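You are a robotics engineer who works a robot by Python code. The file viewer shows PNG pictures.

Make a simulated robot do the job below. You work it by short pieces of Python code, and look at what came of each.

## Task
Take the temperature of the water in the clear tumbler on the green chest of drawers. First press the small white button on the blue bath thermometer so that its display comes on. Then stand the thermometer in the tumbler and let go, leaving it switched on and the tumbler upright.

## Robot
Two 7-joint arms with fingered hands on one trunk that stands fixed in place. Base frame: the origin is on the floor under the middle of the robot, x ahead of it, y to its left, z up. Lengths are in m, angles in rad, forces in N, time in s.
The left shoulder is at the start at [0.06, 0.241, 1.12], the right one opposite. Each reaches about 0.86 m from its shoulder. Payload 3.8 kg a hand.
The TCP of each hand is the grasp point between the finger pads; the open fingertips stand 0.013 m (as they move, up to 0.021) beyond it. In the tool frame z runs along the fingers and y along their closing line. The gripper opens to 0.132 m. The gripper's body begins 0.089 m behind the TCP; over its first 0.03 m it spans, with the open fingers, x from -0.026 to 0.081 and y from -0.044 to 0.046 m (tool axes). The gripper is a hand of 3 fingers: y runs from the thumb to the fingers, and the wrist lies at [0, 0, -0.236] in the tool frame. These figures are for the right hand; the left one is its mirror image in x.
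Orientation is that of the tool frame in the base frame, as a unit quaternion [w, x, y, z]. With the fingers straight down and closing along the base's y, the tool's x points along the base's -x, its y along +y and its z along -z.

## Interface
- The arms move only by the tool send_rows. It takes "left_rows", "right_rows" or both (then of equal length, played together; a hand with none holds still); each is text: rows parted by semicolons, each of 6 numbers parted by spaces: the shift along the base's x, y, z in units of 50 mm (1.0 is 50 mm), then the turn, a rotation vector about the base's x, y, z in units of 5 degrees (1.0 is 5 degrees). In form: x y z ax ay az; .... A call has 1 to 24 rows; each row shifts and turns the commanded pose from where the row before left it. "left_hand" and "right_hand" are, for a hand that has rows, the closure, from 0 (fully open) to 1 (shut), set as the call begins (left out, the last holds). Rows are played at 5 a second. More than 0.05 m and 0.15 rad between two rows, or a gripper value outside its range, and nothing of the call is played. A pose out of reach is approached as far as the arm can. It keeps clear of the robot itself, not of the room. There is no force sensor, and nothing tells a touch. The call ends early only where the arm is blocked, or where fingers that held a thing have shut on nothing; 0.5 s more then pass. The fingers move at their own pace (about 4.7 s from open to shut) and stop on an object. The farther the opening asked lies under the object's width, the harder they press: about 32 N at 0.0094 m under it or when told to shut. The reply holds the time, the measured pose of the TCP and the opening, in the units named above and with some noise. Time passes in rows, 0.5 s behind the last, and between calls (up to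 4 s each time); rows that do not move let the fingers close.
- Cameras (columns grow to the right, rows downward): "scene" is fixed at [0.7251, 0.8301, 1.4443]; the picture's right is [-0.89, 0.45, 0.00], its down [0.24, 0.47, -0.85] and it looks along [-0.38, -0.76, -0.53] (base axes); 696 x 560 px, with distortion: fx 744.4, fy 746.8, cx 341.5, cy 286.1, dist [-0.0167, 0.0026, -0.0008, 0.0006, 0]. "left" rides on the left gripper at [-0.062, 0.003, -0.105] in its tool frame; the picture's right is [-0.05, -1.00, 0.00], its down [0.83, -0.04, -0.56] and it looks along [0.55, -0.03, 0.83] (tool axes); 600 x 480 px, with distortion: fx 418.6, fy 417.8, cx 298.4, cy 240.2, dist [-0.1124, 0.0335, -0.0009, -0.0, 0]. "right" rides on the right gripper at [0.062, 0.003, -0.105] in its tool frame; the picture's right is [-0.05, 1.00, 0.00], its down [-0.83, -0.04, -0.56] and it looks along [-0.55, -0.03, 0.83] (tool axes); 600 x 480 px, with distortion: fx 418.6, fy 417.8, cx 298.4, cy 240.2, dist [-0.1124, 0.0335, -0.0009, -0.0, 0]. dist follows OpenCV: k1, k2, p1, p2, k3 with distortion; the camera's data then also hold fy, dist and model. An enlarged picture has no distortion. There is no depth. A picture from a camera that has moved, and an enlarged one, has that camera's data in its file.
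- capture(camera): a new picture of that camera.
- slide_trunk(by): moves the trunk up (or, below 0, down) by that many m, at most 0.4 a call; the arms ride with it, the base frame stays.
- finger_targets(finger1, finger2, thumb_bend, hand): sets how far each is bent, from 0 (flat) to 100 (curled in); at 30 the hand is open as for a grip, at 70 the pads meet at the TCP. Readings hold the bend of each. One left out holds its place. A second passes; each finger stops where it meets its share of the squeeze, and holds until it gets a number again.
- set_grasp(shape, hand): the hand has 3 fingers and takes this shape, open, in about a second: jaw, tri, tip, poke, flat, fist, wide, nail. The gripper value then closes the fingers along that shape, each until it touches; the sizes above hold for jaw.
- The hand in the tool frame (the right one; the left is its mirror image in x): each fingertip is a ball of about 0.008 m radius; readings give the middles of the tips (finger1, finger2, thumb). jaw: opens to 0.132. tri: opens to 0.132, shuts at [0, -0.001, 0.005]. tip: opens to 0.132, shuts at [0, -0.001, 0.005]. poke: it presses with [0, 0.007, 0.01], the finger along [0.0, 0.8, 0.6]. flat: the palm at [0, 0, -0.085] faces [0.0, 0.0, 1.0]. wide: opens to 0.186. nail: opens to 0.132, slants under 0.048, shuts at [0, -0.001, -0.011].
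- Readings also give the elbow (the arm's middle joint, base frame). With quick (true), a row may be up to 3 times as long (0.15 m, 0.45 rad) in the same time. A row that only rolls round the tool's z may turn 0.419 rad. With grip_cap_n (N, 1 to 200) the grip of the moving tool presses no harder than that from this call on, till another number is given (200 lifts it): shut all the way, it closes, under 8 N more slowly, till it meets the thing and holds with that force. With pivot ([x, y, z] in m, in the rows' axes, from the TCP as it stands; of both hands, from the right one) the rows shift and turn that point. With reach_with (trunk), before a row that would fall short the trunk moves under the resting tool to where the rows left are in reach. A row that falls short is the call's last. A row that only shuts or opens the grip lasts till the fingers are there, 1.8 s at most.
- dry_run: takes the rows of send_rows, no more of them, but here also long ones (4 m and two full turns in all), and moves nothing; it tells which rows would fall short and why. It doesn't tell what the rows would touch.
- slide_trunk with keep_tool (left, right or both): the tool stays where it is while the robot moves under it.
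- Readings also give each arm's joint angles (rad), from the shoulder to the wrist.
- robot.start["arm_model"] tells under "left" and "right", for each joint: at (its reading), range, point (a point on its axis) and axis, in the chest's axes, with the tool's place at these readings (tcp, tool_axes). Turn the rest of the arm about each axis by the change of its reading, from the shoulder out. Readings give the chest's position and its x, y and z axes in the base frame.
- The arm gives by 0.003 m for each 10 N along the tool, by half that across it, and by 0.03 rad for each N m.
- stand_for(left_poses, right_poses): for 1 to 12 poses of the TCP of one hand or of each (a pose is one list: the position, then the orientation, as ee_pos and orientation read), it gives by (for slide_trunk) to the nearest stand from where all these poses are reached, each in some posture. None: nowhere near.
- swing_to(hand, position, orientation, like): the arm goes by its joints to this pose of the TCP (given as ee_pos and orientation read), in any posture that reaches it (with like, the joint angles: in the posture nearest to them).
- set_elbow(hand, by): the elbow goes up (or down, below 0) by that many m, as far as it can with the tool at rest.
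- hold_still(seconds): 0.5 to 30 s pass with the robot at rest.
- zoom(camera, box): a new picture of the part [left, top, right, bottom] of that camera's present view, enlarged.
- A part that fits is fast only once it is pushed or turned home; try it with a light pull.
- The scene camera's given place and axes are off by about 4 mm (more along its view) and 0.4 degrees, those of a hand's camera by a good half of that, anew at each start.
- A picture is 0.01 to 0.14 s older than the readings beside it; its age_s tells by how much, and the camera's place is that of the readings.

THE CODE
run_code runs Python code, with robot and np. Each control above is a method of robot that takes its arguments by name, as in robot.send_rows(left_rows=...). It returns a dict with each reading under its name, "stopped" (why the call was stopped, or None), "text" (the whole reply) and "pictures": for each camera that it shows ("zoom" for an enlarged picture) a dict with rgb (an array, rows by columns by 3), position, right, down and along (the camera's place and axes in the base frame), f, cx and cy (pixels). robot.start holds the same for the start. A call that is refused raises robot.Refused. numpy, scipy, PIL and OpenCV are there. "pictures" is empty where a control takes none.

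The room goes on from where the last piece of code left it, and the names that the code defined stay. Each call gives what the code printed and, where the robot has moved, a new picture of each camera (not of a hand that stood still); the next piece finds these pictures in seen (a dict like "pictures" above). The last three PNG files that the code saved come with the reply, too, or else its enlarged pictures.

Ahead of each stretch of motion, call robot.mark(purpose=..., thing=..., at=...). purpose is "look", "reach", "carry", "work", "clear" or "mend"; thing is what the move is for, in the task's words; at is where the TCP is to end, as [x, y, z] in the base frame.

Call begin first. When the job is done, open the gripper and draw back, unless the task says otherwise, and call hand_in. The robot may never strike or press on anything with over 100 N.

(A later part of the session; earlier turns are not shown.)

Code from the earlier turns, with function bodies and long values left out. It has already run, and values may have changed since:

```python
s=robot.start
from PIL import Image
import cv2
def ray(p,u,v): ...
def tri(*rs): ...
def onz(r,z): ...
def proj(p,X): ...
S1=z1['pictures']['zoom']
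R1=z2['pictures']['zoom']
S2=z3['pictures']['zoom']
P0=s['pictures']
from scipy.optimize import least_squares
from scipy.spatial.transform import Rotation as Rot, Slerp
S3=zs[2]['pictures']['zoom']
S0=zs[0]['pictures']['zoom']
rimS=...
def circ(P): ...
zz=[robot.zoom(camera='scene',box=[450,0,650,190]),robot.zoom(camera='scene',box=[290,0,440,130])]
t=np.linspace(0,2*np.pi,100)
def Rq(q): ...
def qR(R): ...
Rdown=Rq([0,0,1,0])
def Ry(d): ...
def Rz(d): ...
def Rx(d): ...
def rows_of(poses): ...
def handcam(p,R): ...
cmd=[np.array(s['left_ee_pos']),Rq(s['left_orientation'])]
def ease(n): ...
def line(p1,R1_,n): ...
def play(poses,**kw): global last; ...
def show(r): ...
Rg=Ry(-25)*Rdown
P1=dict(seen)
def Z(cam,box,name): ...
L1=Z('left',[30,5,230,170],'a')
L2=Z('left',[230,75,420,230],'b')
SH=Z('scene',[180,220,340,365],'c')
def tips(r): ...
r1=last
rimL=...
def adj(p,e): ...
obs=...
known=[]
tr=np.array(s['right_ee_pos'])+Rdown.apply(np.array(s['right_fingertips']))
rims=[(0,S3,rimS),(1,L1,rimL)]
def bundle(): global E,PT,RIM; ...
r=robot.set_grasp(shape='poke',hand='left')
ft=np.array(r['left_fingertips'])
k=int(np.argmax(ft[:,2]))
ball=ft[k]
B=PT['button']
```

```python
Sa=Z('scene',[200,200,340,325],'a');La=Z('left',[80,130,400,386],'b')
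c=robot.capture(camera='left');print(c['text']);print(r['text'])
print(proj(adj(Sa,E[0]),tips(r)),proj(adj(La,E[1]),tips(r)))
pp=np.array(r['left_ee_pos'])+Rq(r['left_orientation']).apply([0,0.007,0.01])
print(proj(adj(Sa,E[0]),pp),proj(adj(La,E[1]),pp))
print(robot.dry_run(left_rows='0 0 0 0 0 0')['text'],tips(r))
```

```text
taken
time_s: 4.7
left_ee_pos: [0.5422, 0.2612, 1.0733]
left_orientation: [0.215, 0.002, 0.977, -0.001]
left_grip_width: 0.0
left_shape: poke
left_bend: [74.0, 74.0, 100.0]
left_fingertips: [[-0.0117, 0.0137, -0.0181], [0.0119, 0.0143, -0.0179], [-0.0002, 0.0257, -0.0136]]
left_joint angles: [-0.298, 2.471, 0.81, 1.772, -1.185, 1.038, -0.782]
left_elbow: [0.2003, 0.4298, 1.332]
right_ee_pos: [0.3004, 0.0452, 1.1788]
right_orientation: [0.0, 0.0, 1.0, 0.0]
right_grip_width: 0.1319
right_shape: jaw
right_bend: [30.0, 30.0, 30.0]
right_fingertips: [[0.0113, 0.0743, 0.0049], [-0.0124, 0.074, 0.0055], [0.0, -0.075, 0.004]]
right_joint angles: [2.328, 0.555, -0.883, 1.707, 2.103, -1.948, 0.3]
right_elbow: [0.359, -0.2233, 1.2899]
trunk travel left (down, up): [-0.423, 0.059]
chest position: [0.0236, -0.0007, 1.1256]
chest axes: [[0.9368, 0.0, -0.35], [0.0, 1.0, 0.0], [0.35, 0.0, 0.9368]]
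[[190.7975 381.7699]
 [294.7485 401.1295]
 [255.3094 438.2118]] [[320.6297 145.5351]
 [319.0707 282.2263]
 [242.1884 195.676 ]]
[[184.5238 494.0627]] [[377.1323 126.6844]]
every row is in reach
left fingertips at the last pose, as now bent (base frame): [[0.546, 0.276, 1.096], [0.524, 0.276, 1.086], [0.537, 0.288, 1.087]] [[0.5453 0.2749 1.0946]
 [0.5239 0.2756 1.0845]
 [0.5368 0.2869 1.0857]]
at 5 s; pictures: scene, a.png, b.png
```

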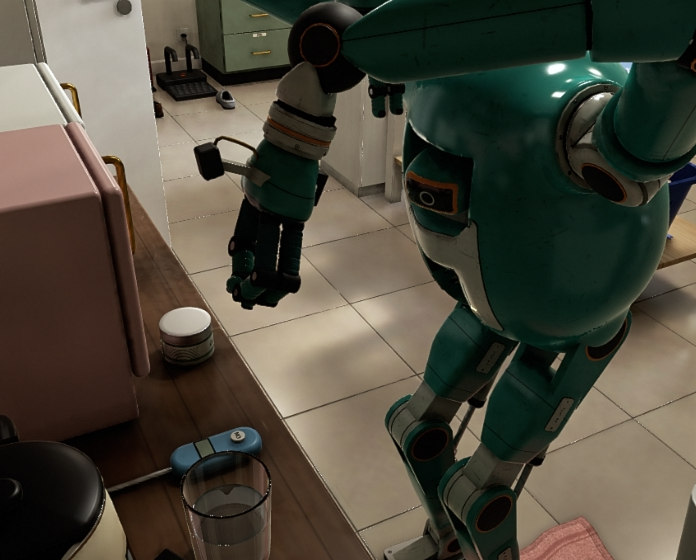

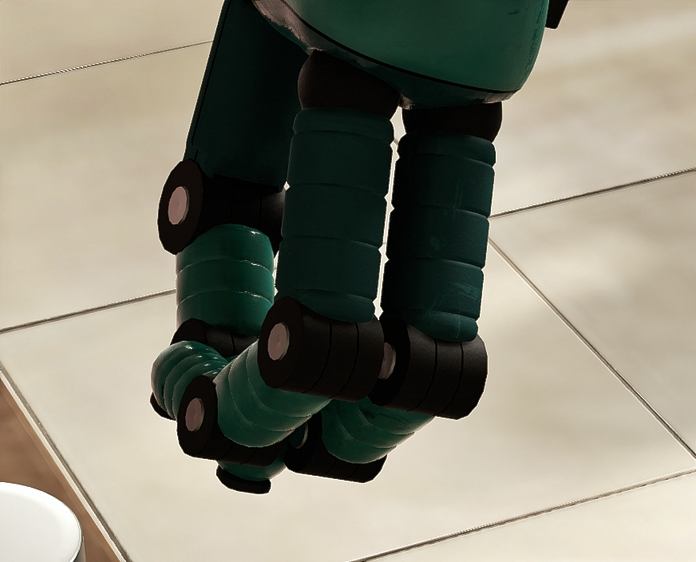

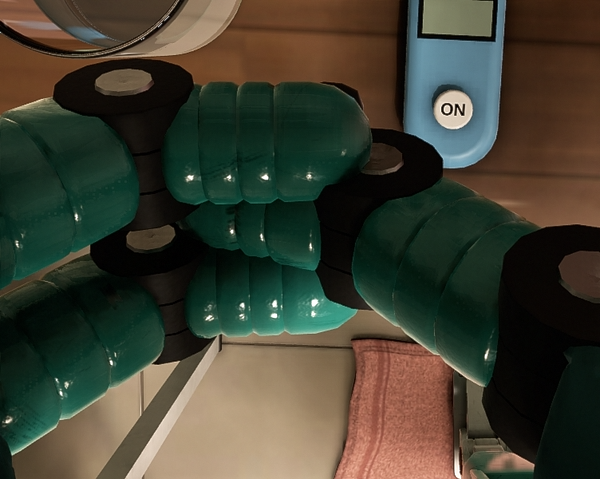

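```python
ball=np.array([0,0.0006,0.005])
play(line(B+[0,0,0.008+0.025]-Rg.apply(ball),Rg,8),left_hand=0)
print(tips(last))
```

```text
{'stopped': None, 'time_s': 6.8, 'left_ee_pos': [0.5431, 0.2402, 0.9223], 'left_orientation': [0.214, 0.002, 0.977, -0.002], 'left_grip_width': 0.0, 'left_shape': 'poke', 'left_bend': [73.0, 73.0, 100.0], 'left_fingertips': [[-0.0117, 0.0174, -0.022], [0.012, 0.0175, -0.0214], [-0.0007, 0.0263, -0.0193]], 'left_joint angles': [-0.744, 2.524, 0.963, 1.885, -1.614, 0.829, -0.429], 'left_elbow': [0.2543, 0.426, 1.2716], "left joints allow a turn about the tool's z of": [2.618, -3.316], 'chest position': [0.0244, 0.0, 1.1258]}
[[0.5446 0.2577 0.9471]
 [0.5233 0.2578 0.9367]
 [0.5358 0.2666 0.94  ]]
at 7 s; pictures: scene, left
```

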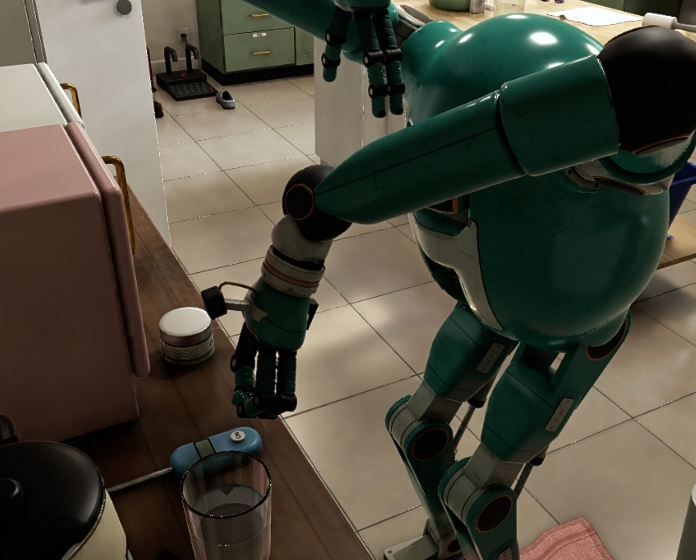

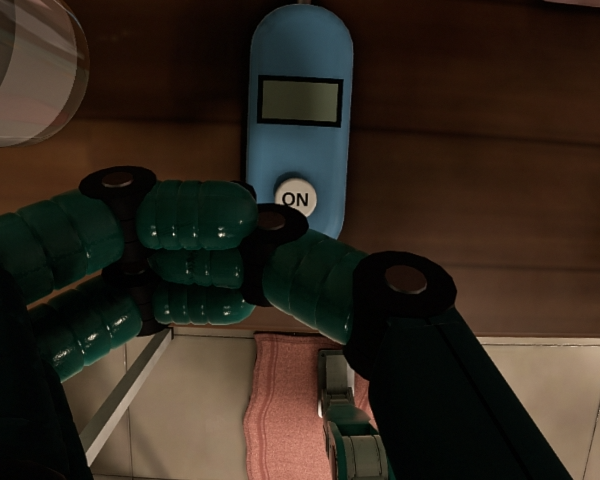

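```python
P2=dict(seen)
L3=Z('left',[180,40,420,232],'a')
robot.mark(purpose='mend',thing='thumb set out to press the white button',at=[0.543,0.24,0.923])
r=robot.finger_targets(finger1=46,finger2=46,thumb_bend=70,hand='left');show(r);print(tips(r));r3=r
L4=Z('left',[230,110,410,254],'b');S4=Z('scene',[180,370,300,467],'c')
```

```text
{'stopped': None, 'time_s': 8.1, 'left_ee_pos': [0.5428, 0.2409, 0.9249], 'left_orientation': [0.215, 0.002, 0.977, -0.001], 'left_grip_width': 0.0, 'left_shape': 'fingers', 'left_bend': [73.0, 73.0, 89.0], 'left_fingertips': [[-0.0124, 0.012, -0.013], [0.0127, 0.012, -0.013], [-0.0001, 0.0144, -0.0122]], 'left_joint angles': [-0.744, 2.524, 0.965, 1.885, -1.614, 0.829, -0.429], 'left_elbow': [0.2526, 0.4275, 1.2725], 'chest position': [0.0244, -0.0001, 1.1258]}
[[0.5486 0.2529 0.9419]
 [0.5259 0.253  0.9314]
 [0.5378 0.2553 0.936 ]]
at 8 s; pictures: scene, a.png, b.png, c.png
```

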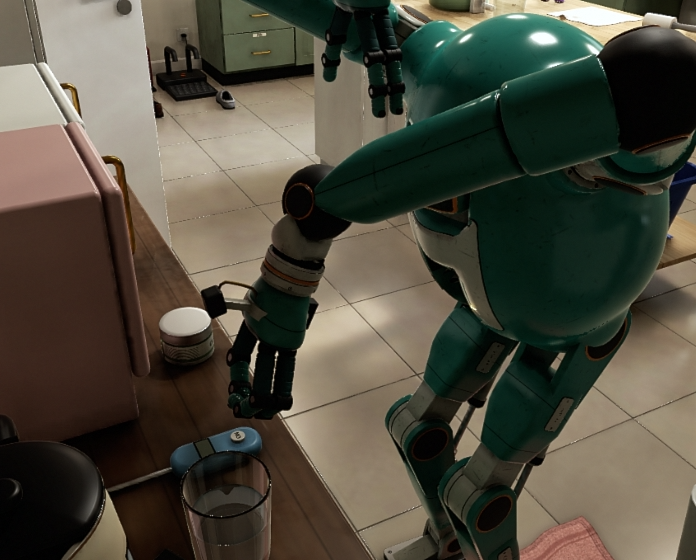

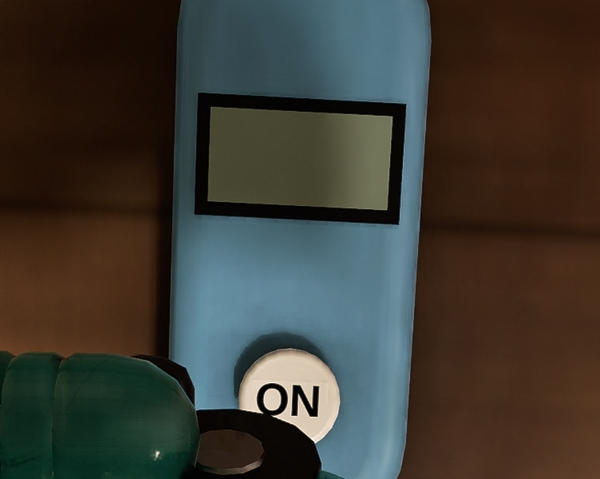

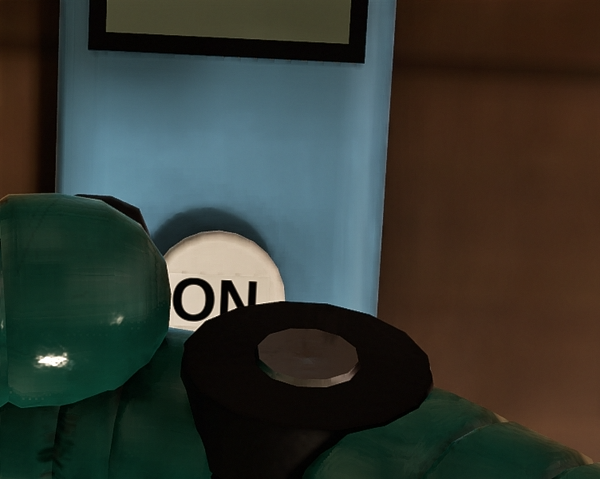

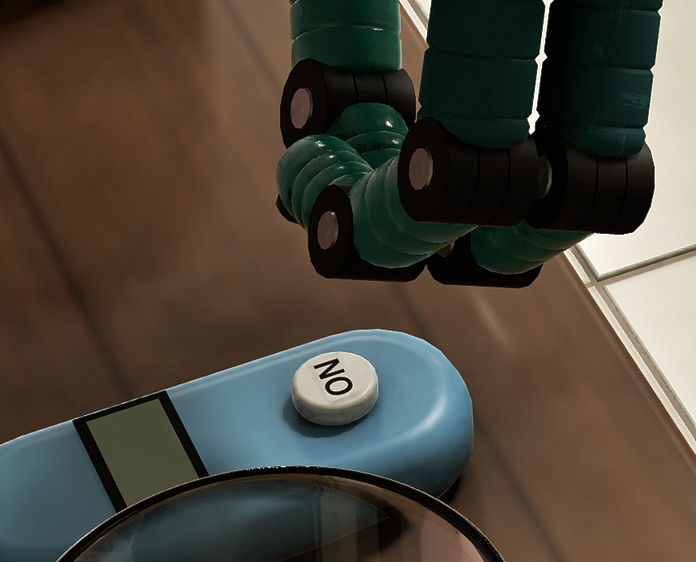

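```python
d=robot.dry_run(left_rows='0 0 0 0 0 0');print(d['text'])
c=robot.capture(camera='left');Image.fromarray(c['pictures']['left']['rgb']).save('a.png')
print(r3['text'])
```

```text
every row is in reach
left fingertips at the last pose, as now bent (base frame): [[0.548, 0.252, 0.94], [0.526, 0.252, 0.93], [0.537, 0.254, 0.934]]
time_s: 8.1
left_ee_pos: [0.5428, 0.2409, 0.9249]
left_orientation: [0.215, 0.002, 0.977, -0.001]
left_grip_width: 0.0
left_shape: fingers
left_bend: [73.0, 73.0, 89.0]
left_fingertips: [[-0.0124, 0.012, -0.013], [0.0127, 0.012, -0.013], [-0.0001, 0.0144, -0.0122]]
left_joint angles: [-0.744, 2.524, 0.965, 1.885, -1.614, 0.829, -0.429]
left_elbow: [0.2526, 0.4275, 1.2725]
right_ee_pos: [0.3004, 0.0453, 1.1788]
right_orientation: [0.0, 0.0, 1.0, 0.0]
right_grip_width: 0.1319
right_shape: jaw
right_bend: [30.0, 30.0, 30.0]
right_fingertips: [[0.0113, 0.0743, 0.0049], [-0.0124, 0.074, 0.0055], [0.0, -0.075, 0.004]]
right_joint angles: [2.325, 0.555, -0.885, 1.709, 2.103, -1.946, 0.298]
right_elbow: [0.3548, -0.2199, 1.2927]
trunk travel left (down, up): [-0.423, 0.059]
chest position: [0.0244, -0.0001, 1.1258]
chest axes: [[0.9375, 0.0, -0.348], [0.0, 1.0, 0.0], [0.348, 0.0, 0.9375]]
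at 8 s; pictures: scene, a.png
```

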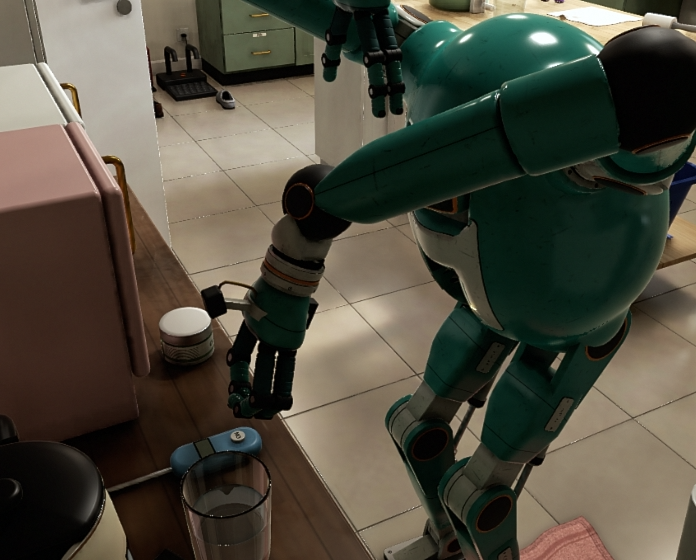

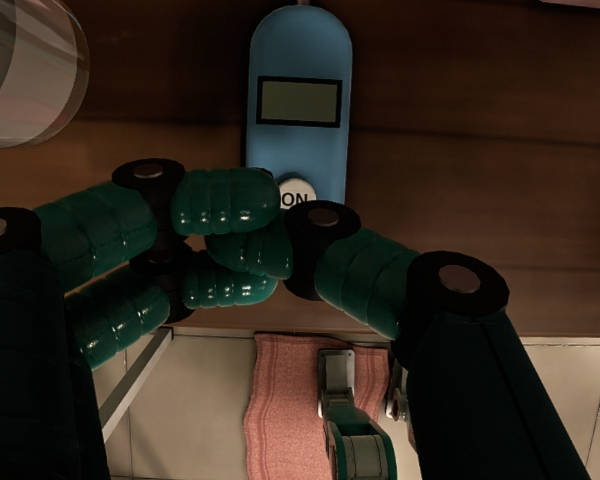

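```python
r=robot.set_grasp(shape='jaw',hand='left');show(r);print(tips(r));r4=r
L4=Z('left',[180,55,420,247],'b');S4=Z('scene',[180,370,320,483],'c')
```

```text
{'stopped': None, 'time_s': 9.0, 'left_ee_pos': [0.5428, 0.2409, 0.9248], 'left_orientation': [0.215, 0.002, 0.977, -0.001], 'left_grip_width': 0.1306, 'left_shape': 'jaw', 'left_bend': [31.0, 31.0, 32.0], 'left_fingertips': [[-0.0115, 0.0717, 0.0056], [0.0123, 0.0719, 0.0059], [-0.0001, -0.0736, 0.0046]], 'left_joint angles': [-0.744, 2.524, 0.965, 1.885, -1.614, 0.829, -0.431], 'left_elbow': [0.2526, 0.4275, 1.2725], 'chest position': [0.0244, -0.0001, 1.1258]}
[[0.5559 0.3125 0.9245]
 [0.5344 0.3128 0.9142]
 [0.5445 0.1673 0.9207]]
at 9 s; pictures: scene, left, b.png, c.png
```

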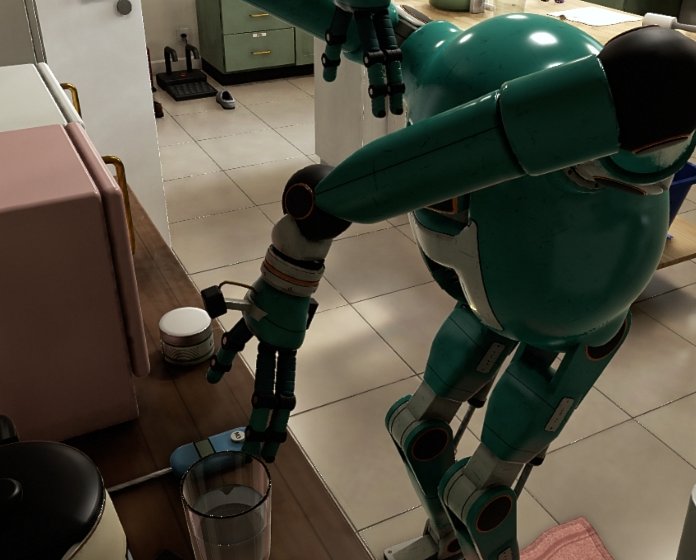

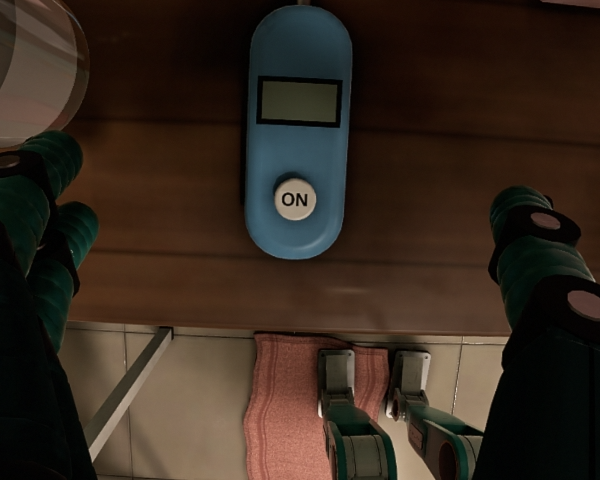

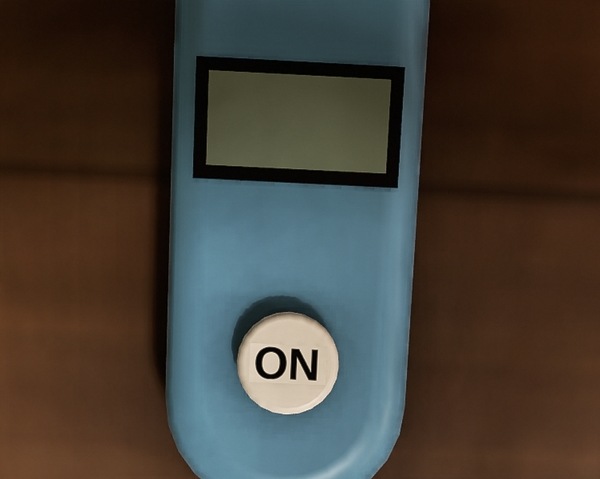

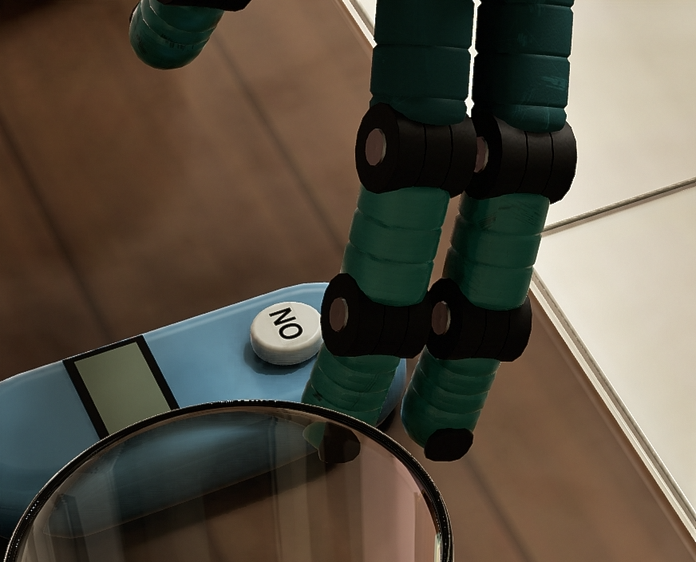

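```python
P4=dict(seen)
obs['button'].append((1,L4,288,363));obs['c1'].append((1,L4,404.5,67));obs['c2'].append((1,L4,398,187.5));obs['c3'].append((1,L4,196.5,56));obs['c4'].append((1,L4,192.5,177.5))
bundle()
B=PT['button']
q=adj(P4['left'],E[1])
print([onz(ray(q,*u),0.869) for u in [(302,5),(293,260),(249,50),(352,50),(245,210),(345,210)]])
ball=np.array([0,-0.0375,0.012])
robot.mark(purpose='reach',thing='white button on the blue bath thermometer',at=list(B+[0,0,0.02]-Rg.apply(ball)))
play(line(B+[0,0,0.008+0.012]-Rg.apply(ball),Rg,14),left_hand=0.56)
print(tips(last));r5=last
L5=Z('left',[330,80,530,240],'b');S5=Z('scene',[180,370,300,467],'c')
```

```text
cost 6.1075220754477355
[[ 0.0016 -0.0025  0.0055  0.0037  0.0048 -0.0017]
 [-0.0013  0.002   0.0004  0.0013 -0.0002 -0.0015]
 [-0.0003  0.0002 -0.0001 -0.0005 -0.0006  0.0005]]
rim [0.5975 0.3651 0.9548 0.04  ] [0.0011 0.0016 0.0017 0.0003]
{'button': array([0.5456, 0.241 , 0.8864]), 'c1': array([0.5915, 0.2251, 0.8821]), 'c2': array([0.5735, 0.2249, 0.8818]), 'c3': array([0.5915, 0.2571, 0.8821]), 'c4': array([0.5737, 0.2571, 0.8816])} [0.0011 0.0017 0.0019]
[array([0.6238, 0.2414, 0.869 ]), array([0.5185, 0.2405, 0.869 ]), array([0.6048, 0.2621, 0.869 ]), array([0.6069, 0.2201, 0.869 ]), array([0.5393, 0.2617, 0.869 ]), array([0.541 , 0.2194, 0.869 ])]
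{'stopped': None, 'time_s': 13.6, 'left_ee_pos': [0.5402, 0.2765, 0.9165], 'left_orientation': [0.215, 0.002, 0.977, -0.001], 'left_grip_width': 0.0571, 'left_shape': 'jaw', 'left_bend': [53.0, 53.0, 53.0], 'left_fingertips': [[-0.0115, 0.0368, 0.0051], [0.0113, 0.0368, 0.0058], [-0.0001, -0.0385, 0.004]], 'left_joint angles': [-0.747, 2.438, 0.922, 1.892, -1.623, 0.799, -0.511], 'left_elbow': [0.2385, 0.4503, 1.2658], "left joints allow a turn about the tool's z of": [2.443, -3.491], 'chest position': [0.0244, -0.0001, 1.1258]}
[[0.5529 0.3132 0.9167]
 [0.5325 0.3133 0.9065]
 [0.5418 0.238  0.913 ]]
at 14 s; pictures: scene, left, b.png, c.png
```

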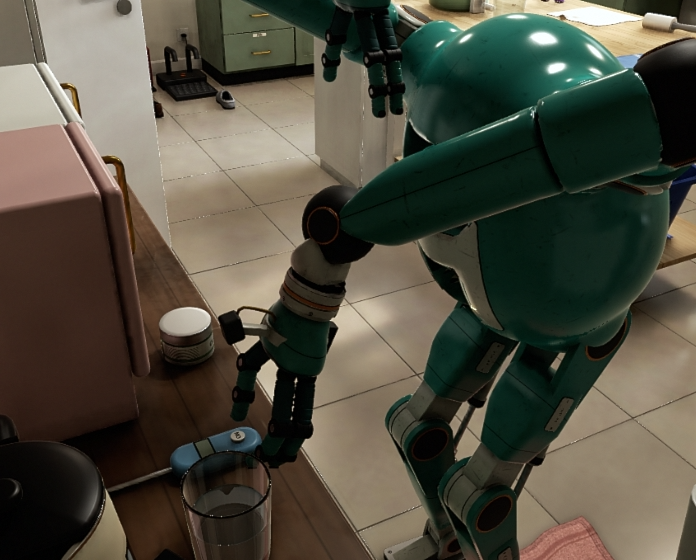

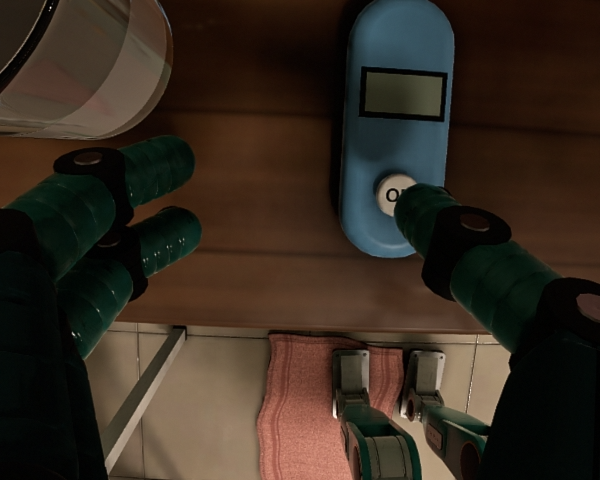

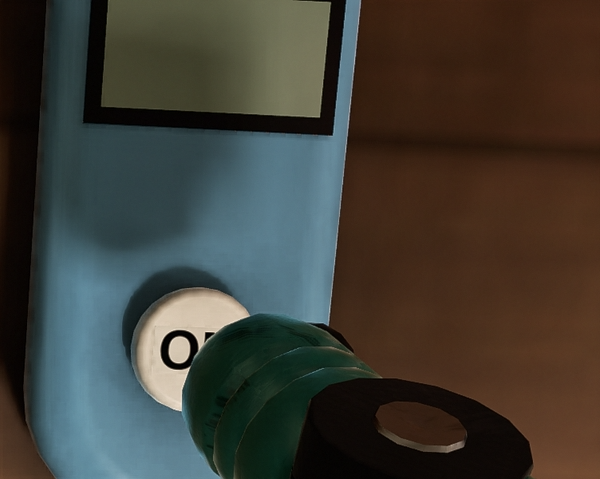

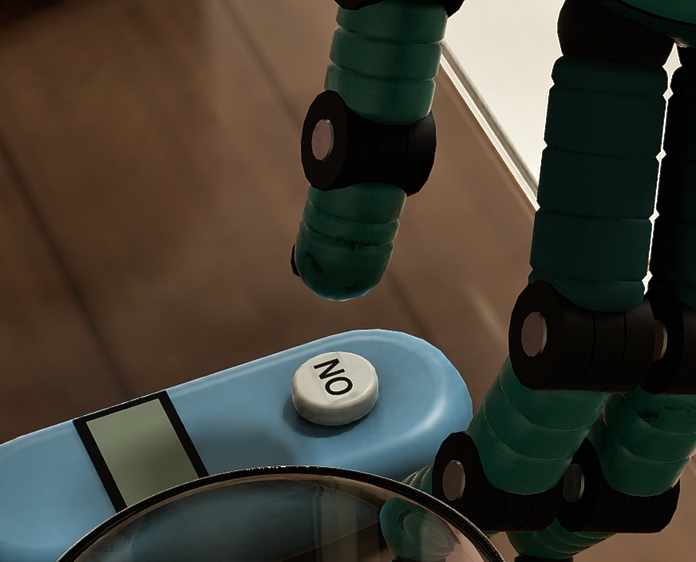

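```python
T,err=tri(ray(adj(S5,E[0]),342,255),ray(adj(L5,E[1]),260,392));print(T,err,tips(r5)[2])
print(tri(ray(adj(S5,E[0]),335,379),ray(adj(L5,E[1]),196,349)))
Tm=0.5*(T+tips(r5)[2])
d=B+[0,0,0.008-0.004]-Tm;print(d)
if np.linalg.norm(T-tips(r5)[2])<0.003:
    p0=cmd[0].copy()
    robot.mark(purpose='work',thing='white button on the blue bath thermometer',at=list(p0+d))
    fz=[0,0.12,0.34,0.56,0.74,0.86,0.94,1];fx=[0,0.35,0.75,1,1,1,1,1]
    play([(p0+d*[a,a,b],Rg) for a,b in zip(fx,fz)]);print(tips(last),cmd[0])
    L6=Z('left',[320,40,540,240],'b');S6=Z('scene',[165,385,285,482],'c')
```

```text
[0.5418 0.243  0.9167] [0.0009, 0.0009] [0.5418 0.238  0.913 ]
(array([0.5449, 0.2419, 0.8868]), [0.001, 0.001])
[ 0.0038  0.0005 -0.0244]
at 14 s; pictures: none, as the robot has not moved
```

```python
def overlay(p,e,X,name,rad=0.008,gain=1.0):
    im=np.clip(p['rgb'].astype(float)*gain,0,255).astype(np.uint8).copy();q=adj(p,e)
    for x in np.atleast_2d(X):
        v=x-q['position'];v/=np.linalg.norm(v);a=np.cross(v,[1,0,0]);a/=np.linalg.norm(a);b=np.cross(v,a)
        cv2.polylines(im,[proj(q,x+rad*(np.outer(np.cos(t),a)+np.outer(np.sin(t),b))).round().astype(np.int32)],True,(255,255,0),1)
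    Image.fromarray(im).save(name+'.png')
P5=dict(seen)
overlay(P5['left'],E[1],tips(r5),'a',gain=2);overlay(L5,E[1],tips(r5),'b');overlay(S5,E[0],tips(r5),'c')
print(L5['position'],P5['left']['position'],np.array(r5['left_ee_pos'])+Rq(r5['left_orientation']).apply([-0.062,0.003,-0.105]))
print(robot.dry_run(left_rows='0 0 0 0 0 0')['text'],cmd[0])
```

```text
[0.5515 0.2813 1.0377] [0.5515 0.2813 1.0377] [0.5524 0.2796 1.0378]
every row is in reach
left fingertips at the last pose, as now bent (base frame): [[0.553, 0.315, 0.917], [0.531, 0.314, 0.906], [0.541, 0.24, 0.913]] [0.5405 0.2785 0.9173]
at 14 s; pictures: scene, a.png, b.png, c.png
```

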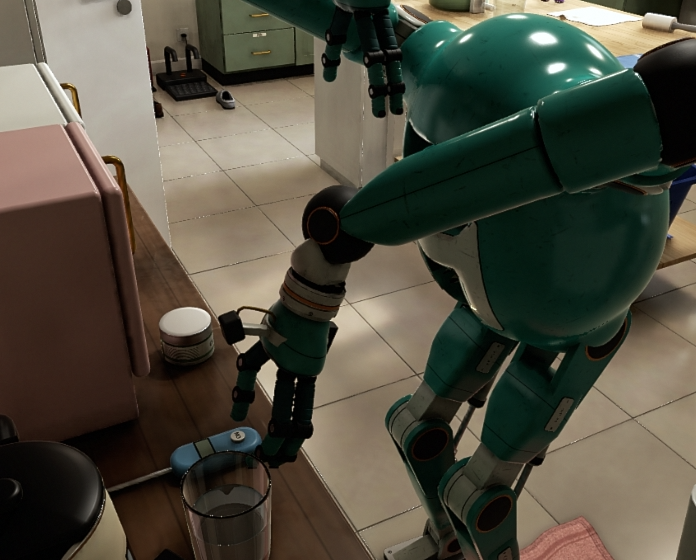

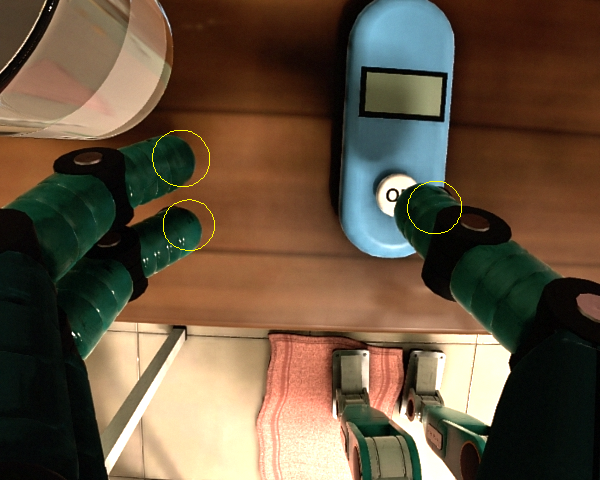

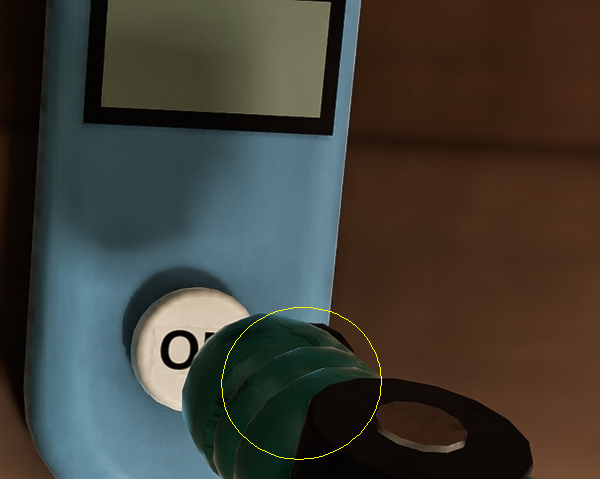

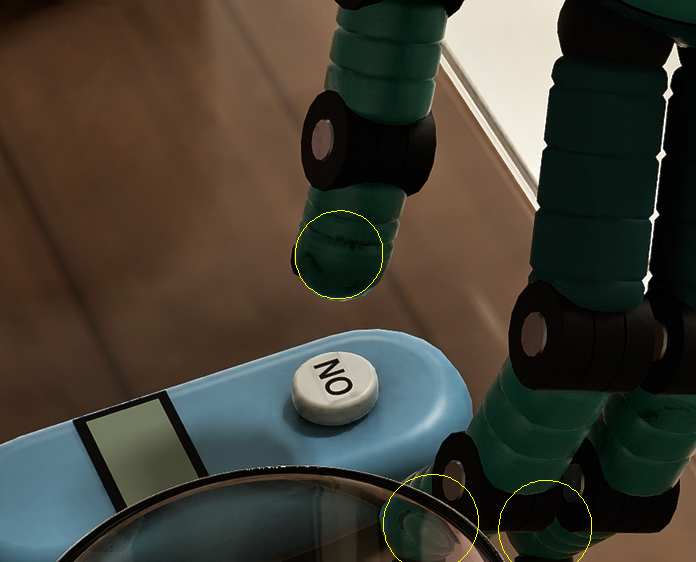

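```python
d=np.array([0.0033,-0.001,-0.0257])
p0=cmd[0].copy()
robot.mark(purpose='work',thing='white button on the blue bath thermometer',at=list(p0+d))
fz=[0,0.12,0.34,0.56,0.74,0.86,0.94,1];fx=[0,0.35,0.75,1,1,1,1,1]
play([(p0+d*[a,a,b],Rg) for a,b in zip(fx,fz)]);print(tips(last),cmd[0]);r6=last
L6=Z('left',[320,20,560,240],'b');S6=Z('scene',[165,385,285,482],'c')
```

```text
{'stopped': None, 'time_s': 15.2, 'left_ee_pos': [0.5416, 0.2766, 0.8933], 'left_orientation': [0.217, 0.001, 0.976, -0.007], 'left_grip_width': 0.0566, 'left_shape': 'jaw', 'left_bend': [53.0, 53.0, 53.0], 'left_fingertips': [[-0.0115, 0.0368, 0.0051], [0.0113, 0.0368, 0.0058], [-0.0006, -0.0371, 0.0036]], 'left_joint angles': [-0.794, 2.47, 0.899, 1.878, -1.672, 0.733, -0.464], 'left_elbow': [0.2467, 0.4435, 1.257], "left joints allow a turn about the tool's z of": [2.618, -3.491], 'chest position': [0.0238, 0.0006, 1.1262]}
[[0.5544 0.3133 0.8931]
 [0.534  0.3133 0.8828]
 [0.5435 0.2395 0.8908]] [0.5438 0.2775 0.8916]
at 15 s; pictures: scene, left, b.png, c.png
```

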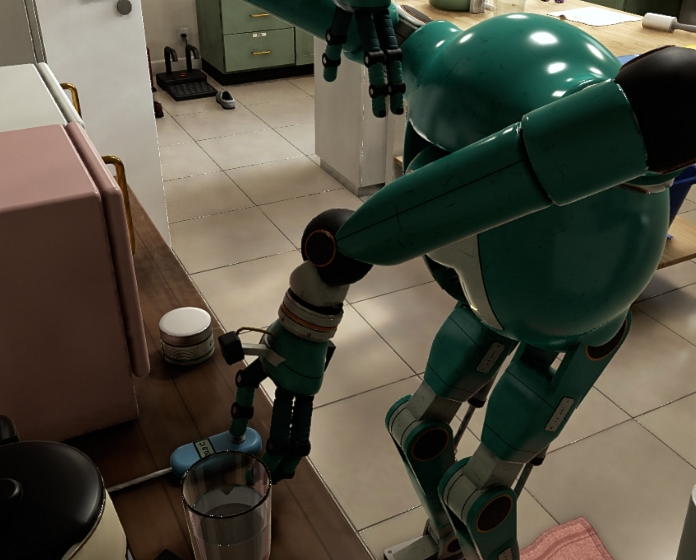

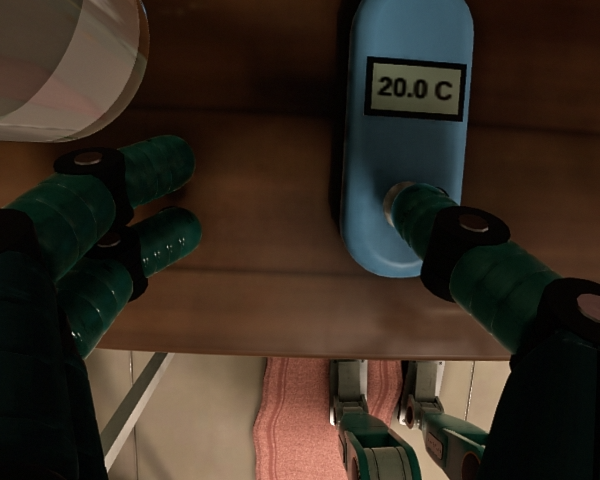

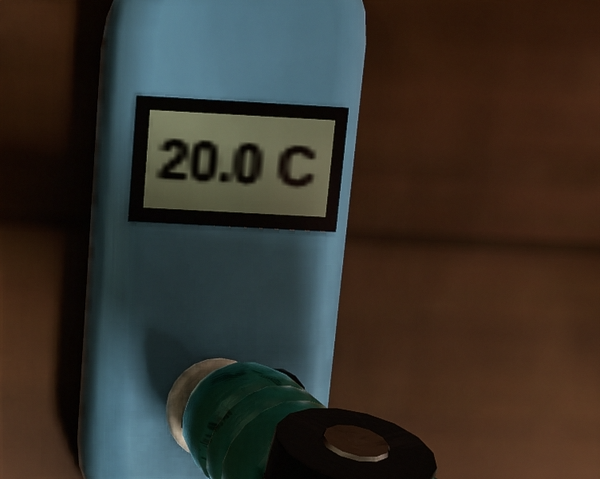

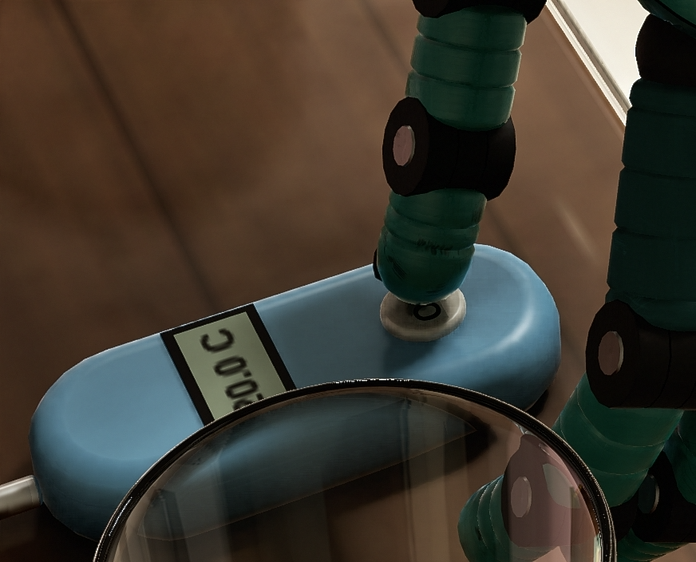

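```python
T5=tips(r5)+[-0.0004,0.0015,0]
for X,u in zip(T5[:2],[(168,160),(176,231)]): known.append((1,P5['left'],X,u,0.0012))
known.append((1,L5,T5[2],(260,392),0.001));known.append((0,S5,T5[2],(342,255),0.001))
obs['button']+= [(1,L5,196,349),(0,S5,335,379)]
obs['scr']=[(0,S1,605,92),(1,P4['left'],348,290),(2,R1,188,13)]
obs['fr']=[(0,S0,420,120),(1,P1['left'],448,79)]
bundle()
def ony(r,y):
    o,d=r;return o+d*(y-o[1])/d[1]
yb=PT['button'][1]
print('stem',ony(ray(adj(S2,E[0]),66,349),yb+0.0005),ony(ray(adj(S0,E[0]),326,341),yb+0.001))
zc=ony(ray(adj(S2,E[0]),66,349),yb+0.0005)[2]
print('tip',onz(ray(adj(R1,E[2]),193,430),zc),onz(ray(adj(P1['left'],E[1]),329,0),zc))
q=adj(P4['left'],E[1])
print([onz(ray(q,*u),zc+0.003) for u in [(302,5),(293,260),(249,50),(352,50),(245,210),(345,210)]])
for z in (0.85,0.855,0.86):
    print(z,'edge',onz(ray(adj(P0['scene'],E[0]),284,420),z),onz(ray(q,300,332),z),onz(ray(adj(P1['left'],E[1]),300,263),z))
```

```text
cost 11.921404295310284
[[ 0.0011 -0.0025  0.0049  0.0035  0.0052 -0.0012]
 [ 0.0007  0.0012  0.0016 -0.0003 -0.0007 -0.0039]
 [-0.0014 -0.0004  0.0001  0.0002 -0.0026  0.0008]]
rim [0.5976 0.3636 0.9531 0.0401] [0.0007 0.0008 0.0011 0.0003]
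{'button': array([0.5455, 0.2394, 0.8847]), 'c1': array([0.5917, 0.2233, 0.8805]), 'c2': array([0.5737, 0.2231, 0.8801]), 'c3': array([0.5918, 0.2554, 0.8802]), 'c4': array([0.574 , 0.2553, 0.8797]), 'scr': array([0.5053, 0.2128, 0.8612]), 'fr': array([0.6322, 0.1467, 0.8725])} [0.0006 0.0008 0.0013]
stem [0.6212 0.2399 0.8684] [0.688  0.2404 0.8701]
tip [0.6913 0.2397 0.8684] [0.6851 0.2395 0.8684]
[array([0.6227, 0.2397, 0.8714]), array([0.5196, 0.2386, 0.8714]), array([0.6041, 0.2599, 0.8714]), array([0.6063, 0.2188, 0.8714]), array([0.5399, 0.2594, 0.8714]), array([0.5418, 0.2179, 0.8714])]
0.85 edge [0.4765 0.2028 0.85  ] [0.4792 0.2332 0.85  ] [0.4812 0.2512 0.85  ]
0.855 edge [0.4786 0.208  0.855 ] [0.4812 0.2334 0.855 ] [0.4823 0.2514 0.855 ]
0.86 edge [0.4806 0.2133 0.86  ] [0.4831 0.2336 0.86  ] [0.4834 0.2516 0.86  ]
at 15 s; pictures: none, as the robot has not moved
```

```python
C=RIM[:3].copy()
for al in (12,16):
  Rg2=Rz(0.5)*Ry(-al)*Rdown
  pg=np.array([0.556,0.2392,0.869])-Rg2.apply([0,-0.0005,0.005])
  tipT=Rg2.inv().apply(np.array([0.693,0.2397,0.869])-pg)
  for psi in (95,105,115,125,135):
    Rf=Rz(psi)*Ry(62)*Rg2; u=Rz(psi).apply([1,0,0])
    pv=C+0.005*u+[0,0,0.02]-Rf.apply(tipT); pf=C+0.028*u+[0,0,-0.082]-Rf.apply(tipT)
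    r=robot.dry_run(left_rows=rows_of([tuple(cmd),(pg,Rg2),(pg+[0,0,0.07],Rg2),(pv,Rf),(pf,Rf),(pf-0.12*Rf.apply([0,0,1]),Rf)]))
    print(al,psi,pv,pf,r['text'][:140].split('\n')[0])
```

```text
12 95 [0.6025 0.3083 1.0973] [0.6005 0.3312 0.9953] left hand would fall short: row 1, 2, 3, 4, 5 (row 1: joint 1, 2 at its end (1 is at the shoulder); short by 0.009 m and 0.052 rad; no clear
12 105 [0.612  0.31   1.0973] [0.606  0.3322 0.9953] left hand would fall short: row 1, 2, 3, 5 (row 1: joint 1, 2 at its end (1 is at the shoulder); short by 0.009 m and 0.052 rad; another pos
12 115 [0.6211 0.3133 1.0973] [0.6114 0.3341 0.9953] left hand would fall short: row 1, 2 (row 1: joint 1, 2 at its end (1 is at the shoulder); short by 0.009 m and 0.052 rad; another posture o
12 125 [0.6295 0.3181 1.0973] [0.6163 0.337  0.9953] left hand would fall short: row 1, 2 (row 1: joint 1, 2 at its end (1 is at the shoulder); short by 0.009 m and 0.052 rad; another posture o
12 135 [0.6369 0.3243 1.0973] [0.6206 0.3406 0.9953] left hand would fall short: row 1, 2 (row 1: joint 1, 2 at its end (1 is at the shoulder); short by 0.009 m and 0.052 rad; another posture o
16 95 [0.6025 0.3081 1.0976] [0.6005 0.331  0.9956] left hand would fall short: row 1, 3, 4, 5 (row 1: joint 1, 2 at its end (1 is at the shoulder); short by 0.003 m and 0.017 rad; the last po
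16 105 [0.6121 0.3097 1.0976] [0.6061 0.332  0.9956] left hand would fall short: row 1, 3 (row 1: joint 1, 2 at its end (1 is at the shoulder); short by 0.003 m and 0.017 rad; another posture o
16 115 [0.6212 0.3131 1.0976] [0.6115 0.3339 0.9956] left hand would fall short: row 1 (row 1: joint 1, 2 at its end (1 is at the shoulder); short by 0.003 m and 0.017 rad; another posture of t
16 125 [0.6296 0.3179 1.0976] [0.6164 0.3368 0.9956] left hand would fall short: row 1 (row 1: joint 1, 2 at its end (1 is at the shoulder); short by 0.003 m and 0.017 rad; another posture of t
16 135 [0.637  0.3242 1.0976] [0.6208 0.3404 0.9956] left hand would fall short: row 1 (row 1: joint 1, 2 at its end (1 is at the shoulder); short by 0.003 m and 0.017 rad; another posture of t
at 15 s; pictures: scene
```

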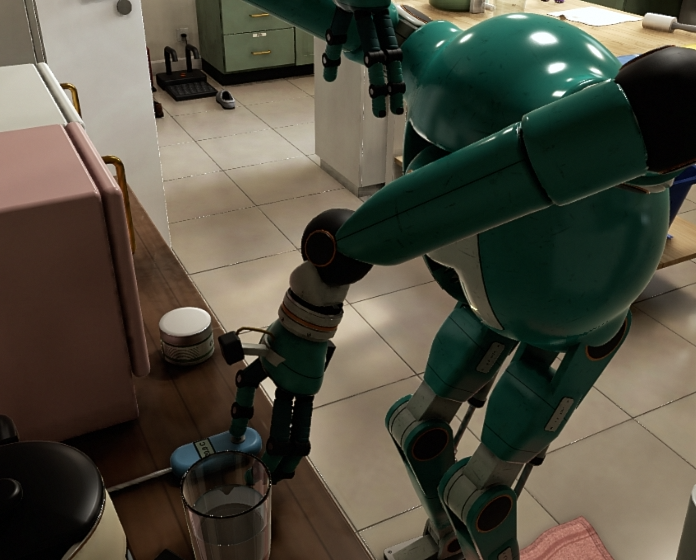

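```python
for al in (18,20,22):
  Rg2=Rz(0.5)*Ry(-al)*Rdown
  pg=np.array([0.554,0.2392,0.8705])-Rg2.apply([0,-0.0005,0.005])
  tipT=Rg2.inv().apply(np.array([0.693,0.2397,0.869])-pg)
  for psi in (105,115,125,135):
    Rf=Rz(psi)*Ry(64)*Rg2; u=Rz(psi).apply([1,0,0])
    pv=C+0.005*u+[0,0,0.02]-Rf.apply(tipT); pf=C+0.028*u+[0,0,-0.082]-Rf.apply(tipT)
    r=robot.dry_run(left_rows=rows_of([tuple(cmd),(pg+[0,0,0.03],Rg2),(pg,Rg2),(pg+[0,0,0.05],Rg2),(pv,Rf),(pf,Rf),(pf-0.12*Rf.apply([0,0,1]),Rf)]))
    print(al,psi,pv,pf,r['text'][:140].split('\n')[0])
```

```text
18 105 [0.6108 0.3143 1.1022] [0.6049 0.3365 1.0002] left hand would fall short: row 4, 6 (row 4: joint 2 at its end (1 is at the shoulder); short by 0.061 m and 0.646 rad; another posture of t
18 115 [0.6192 0.3174 1.1022] [0.6095 0.3382 1.0002] every row is in reach
18 125 [0.6269 0.3218 1.1022] [0.6137 0.3406 1.0002] every row is in reach
18 135 [0.6337 0.3275 1.1022] [0.6174 0.3438 1.0002] every row is in reach
20 105 [0.6109 0.3142 1.1023] [0.6049 0.3364 1.0003] every row is in reach
20 115 [0.6192 0.3173 1.1023] [0.6095 0.3381 1.0003] every row is in reach
20 125 [0.6269 0.3217 1.1023] [0.6138 0.3405 1.0003] every row is in reach
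20 135 [0.6338 0.3274 1.1023] [0.6175 0.3437 1.0003] every row is in reach
22 105 [0.6109 0.3141 1.1024] [0.6049 0.3363 1.0004] left hand would fall short: row 4 (row 4: joint 2 at its end (1 is at the shoulder); short by 0.029 m and 0.279 rad; another posture of the 
22 115 [0.6193 0.3171 1.1024] [0.6096 0.338  1.0004] every row is in reach
22 125 [0.627  0.3216 1.1024] [0.6138 0.3404 1.0004] every row is in reach
22 135 [0.6339 0.3273 1.1024] [0.6176 0.3436 1.0004] every row is in reach
at 15 s; pictures: scene
```

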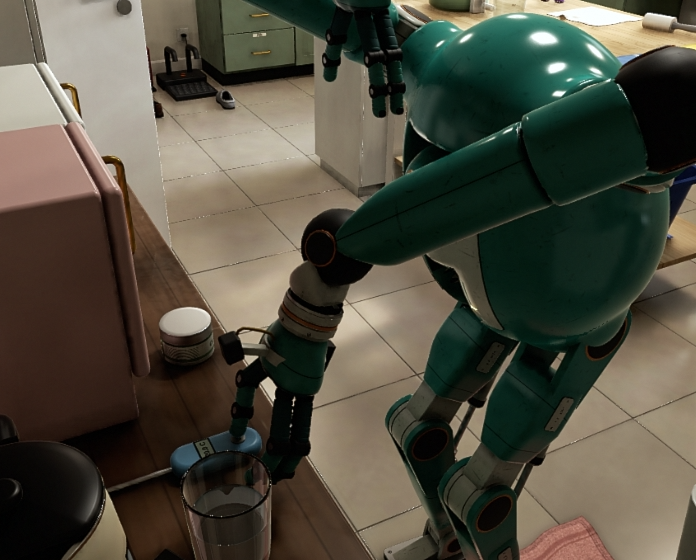

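```python
from scipy.interpolate import PchipInterpolator
def curve(pts,R1_,n,ru=(0,1)):
    P=np.array([cmd[0]]+[np.array(p) for p in pts]);L=np.r_[0,np.cumsum(np.linalg.norm(np.diff(P,axis=0),axis=1))];L/=L[-1]
    f=PchipInterpolator(L,P);R0=cmd[1];rv=(R1_*R0.inv()).as_rotvec()
    return [(f(u),Rot.from_rotvec(rv*np.clip((u-ru[0])/(ru[1]-ru[0]),0,1))*R0) for u in ease(n)]
Rg2=Rz(0.5)*Ry(-19)*Rdown
pg=np.array([0.555,0.2392,0.8705])-Rg2.apply([0,-0.0005,0.005])
path=curve([[0.544,0.2765,0.904],[0.547,0.262,0.911],[0.551,0.245,0.907],pg+[0,0,0.018],pg],Rg2,13,(0.1,0.8))
d=robot.dry_run(left_rows=rows_of(path));print(d['text'])
if 'every row' in d['text']:
    robot.mark(purpose='reach',thing='blue bath thermometer',at=list(pg))
    play(path);print(tips(last),pg)
    S7=Z('scene',[165,385,285,482],'c')
```

```text
every row is in reach
left fingertips at the last pose, as now bent (base frame): [[0.565, 0.277, 0.874], [0.543, 0.275, 0.865], [0.554, 0.203, 0.871]]
{'stopped': None, 'time_s': 18.1, 'left_ee_pos': [0.5524, 0.2392, 0.8774], 'left_orientation': [0.167, -0.002, 0.986, 0.004], 'left_grip_width': 0.0579, 'left_shape': 'jaw', 'left_bend': [53.0, 53.0, 52.0], 'left_fingertips': [[-0.0115, 0.0368, 0.0051], [0.0125, 0.0368, 0.0048], [-0.0001, -0.0382, 0.0045]], 'left_joint angles': [-1.1, 2.56, 1.292, 1.73, -1.651, 0.97, -0.531], 'left_elbow': [0.278, 0.4317, 1.2158], "left joints allow a turn about the tool's z of": [2.443, -3.491], 'chest position': [0.0239, 0.0006, 1.1261]}
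[[0.5647 0.2761 0.8766]
 [0.542  0.276  0.869 ]
 [0.5542 0.201  0.8729]] [0.5534 0.2397 0.8752]
at 18 s; pictures: scene, left, c.png
```

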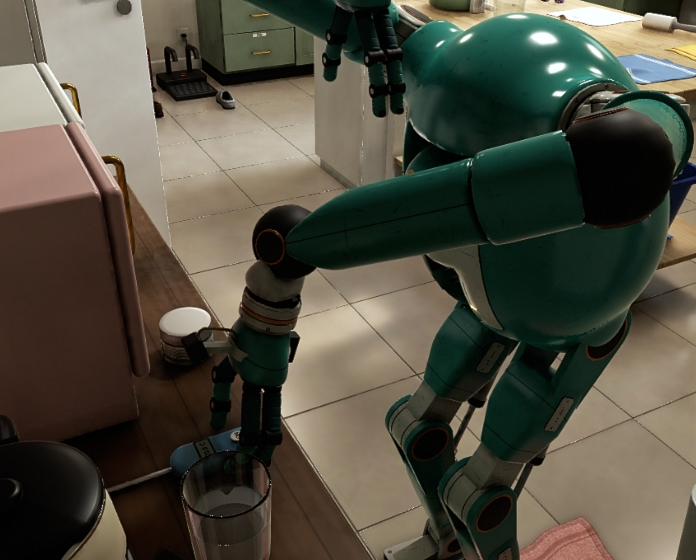

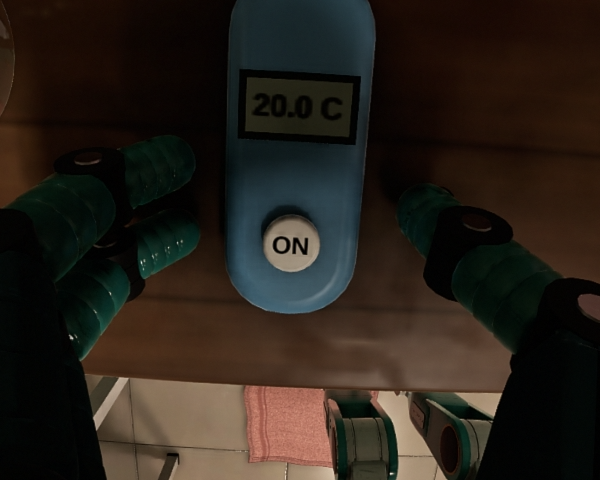

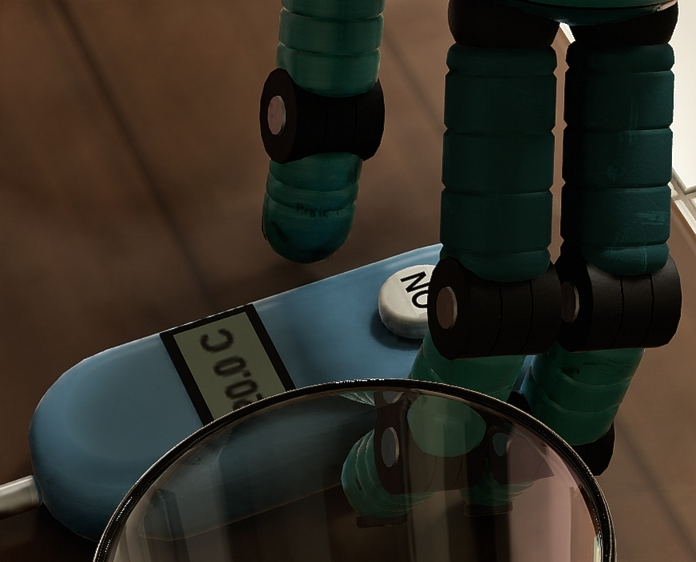

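```python
P7=dict(seen)
robot.mark(purpose='reach',thing='blue bath thermometer',at=list(pg))
play([tuple(cmd)]*2,left_hand=1,grip_cap_n=20);print(tips(last));r8=last
S8=Z('scene',[165,385,285,482],'c')
```

```text
{'stopped': None, 'time_s': 19.7, 'left_ee_pos': [0.5538, 0.2388, 0.8765], 'left_orientation': [0.167, -0.002, 0.986, 0.004], 'left_grip_width': 0.0375, 'left_shape': 'jaw', 'left_bend': [58.0, 58.0, 60.0], 'left_fingertips': [[-0.0116, 0.0271, 0.0055], [0.0117, 0.0282, 0.0038], [0.0002, -0.0243, 0.0024]], 'left_joint angles': [-1.1, 2.56, 1.29, 1.728, -1.651, 0.969, -0.532], 'left_elbow': [0.2775, 0.4317, 1.2103], "left joints allow a turn about the tool's z of": [2.443, -3.491], 'chest position': [0.024, 0.0008, 1.126]}
[[0.5664 0.266  0.8753]
 [0.5439 0.267  0.8693]
 [0.5545 0.2145 0.874 ]]
at 20 s; pictures: scene, left, c.png
```

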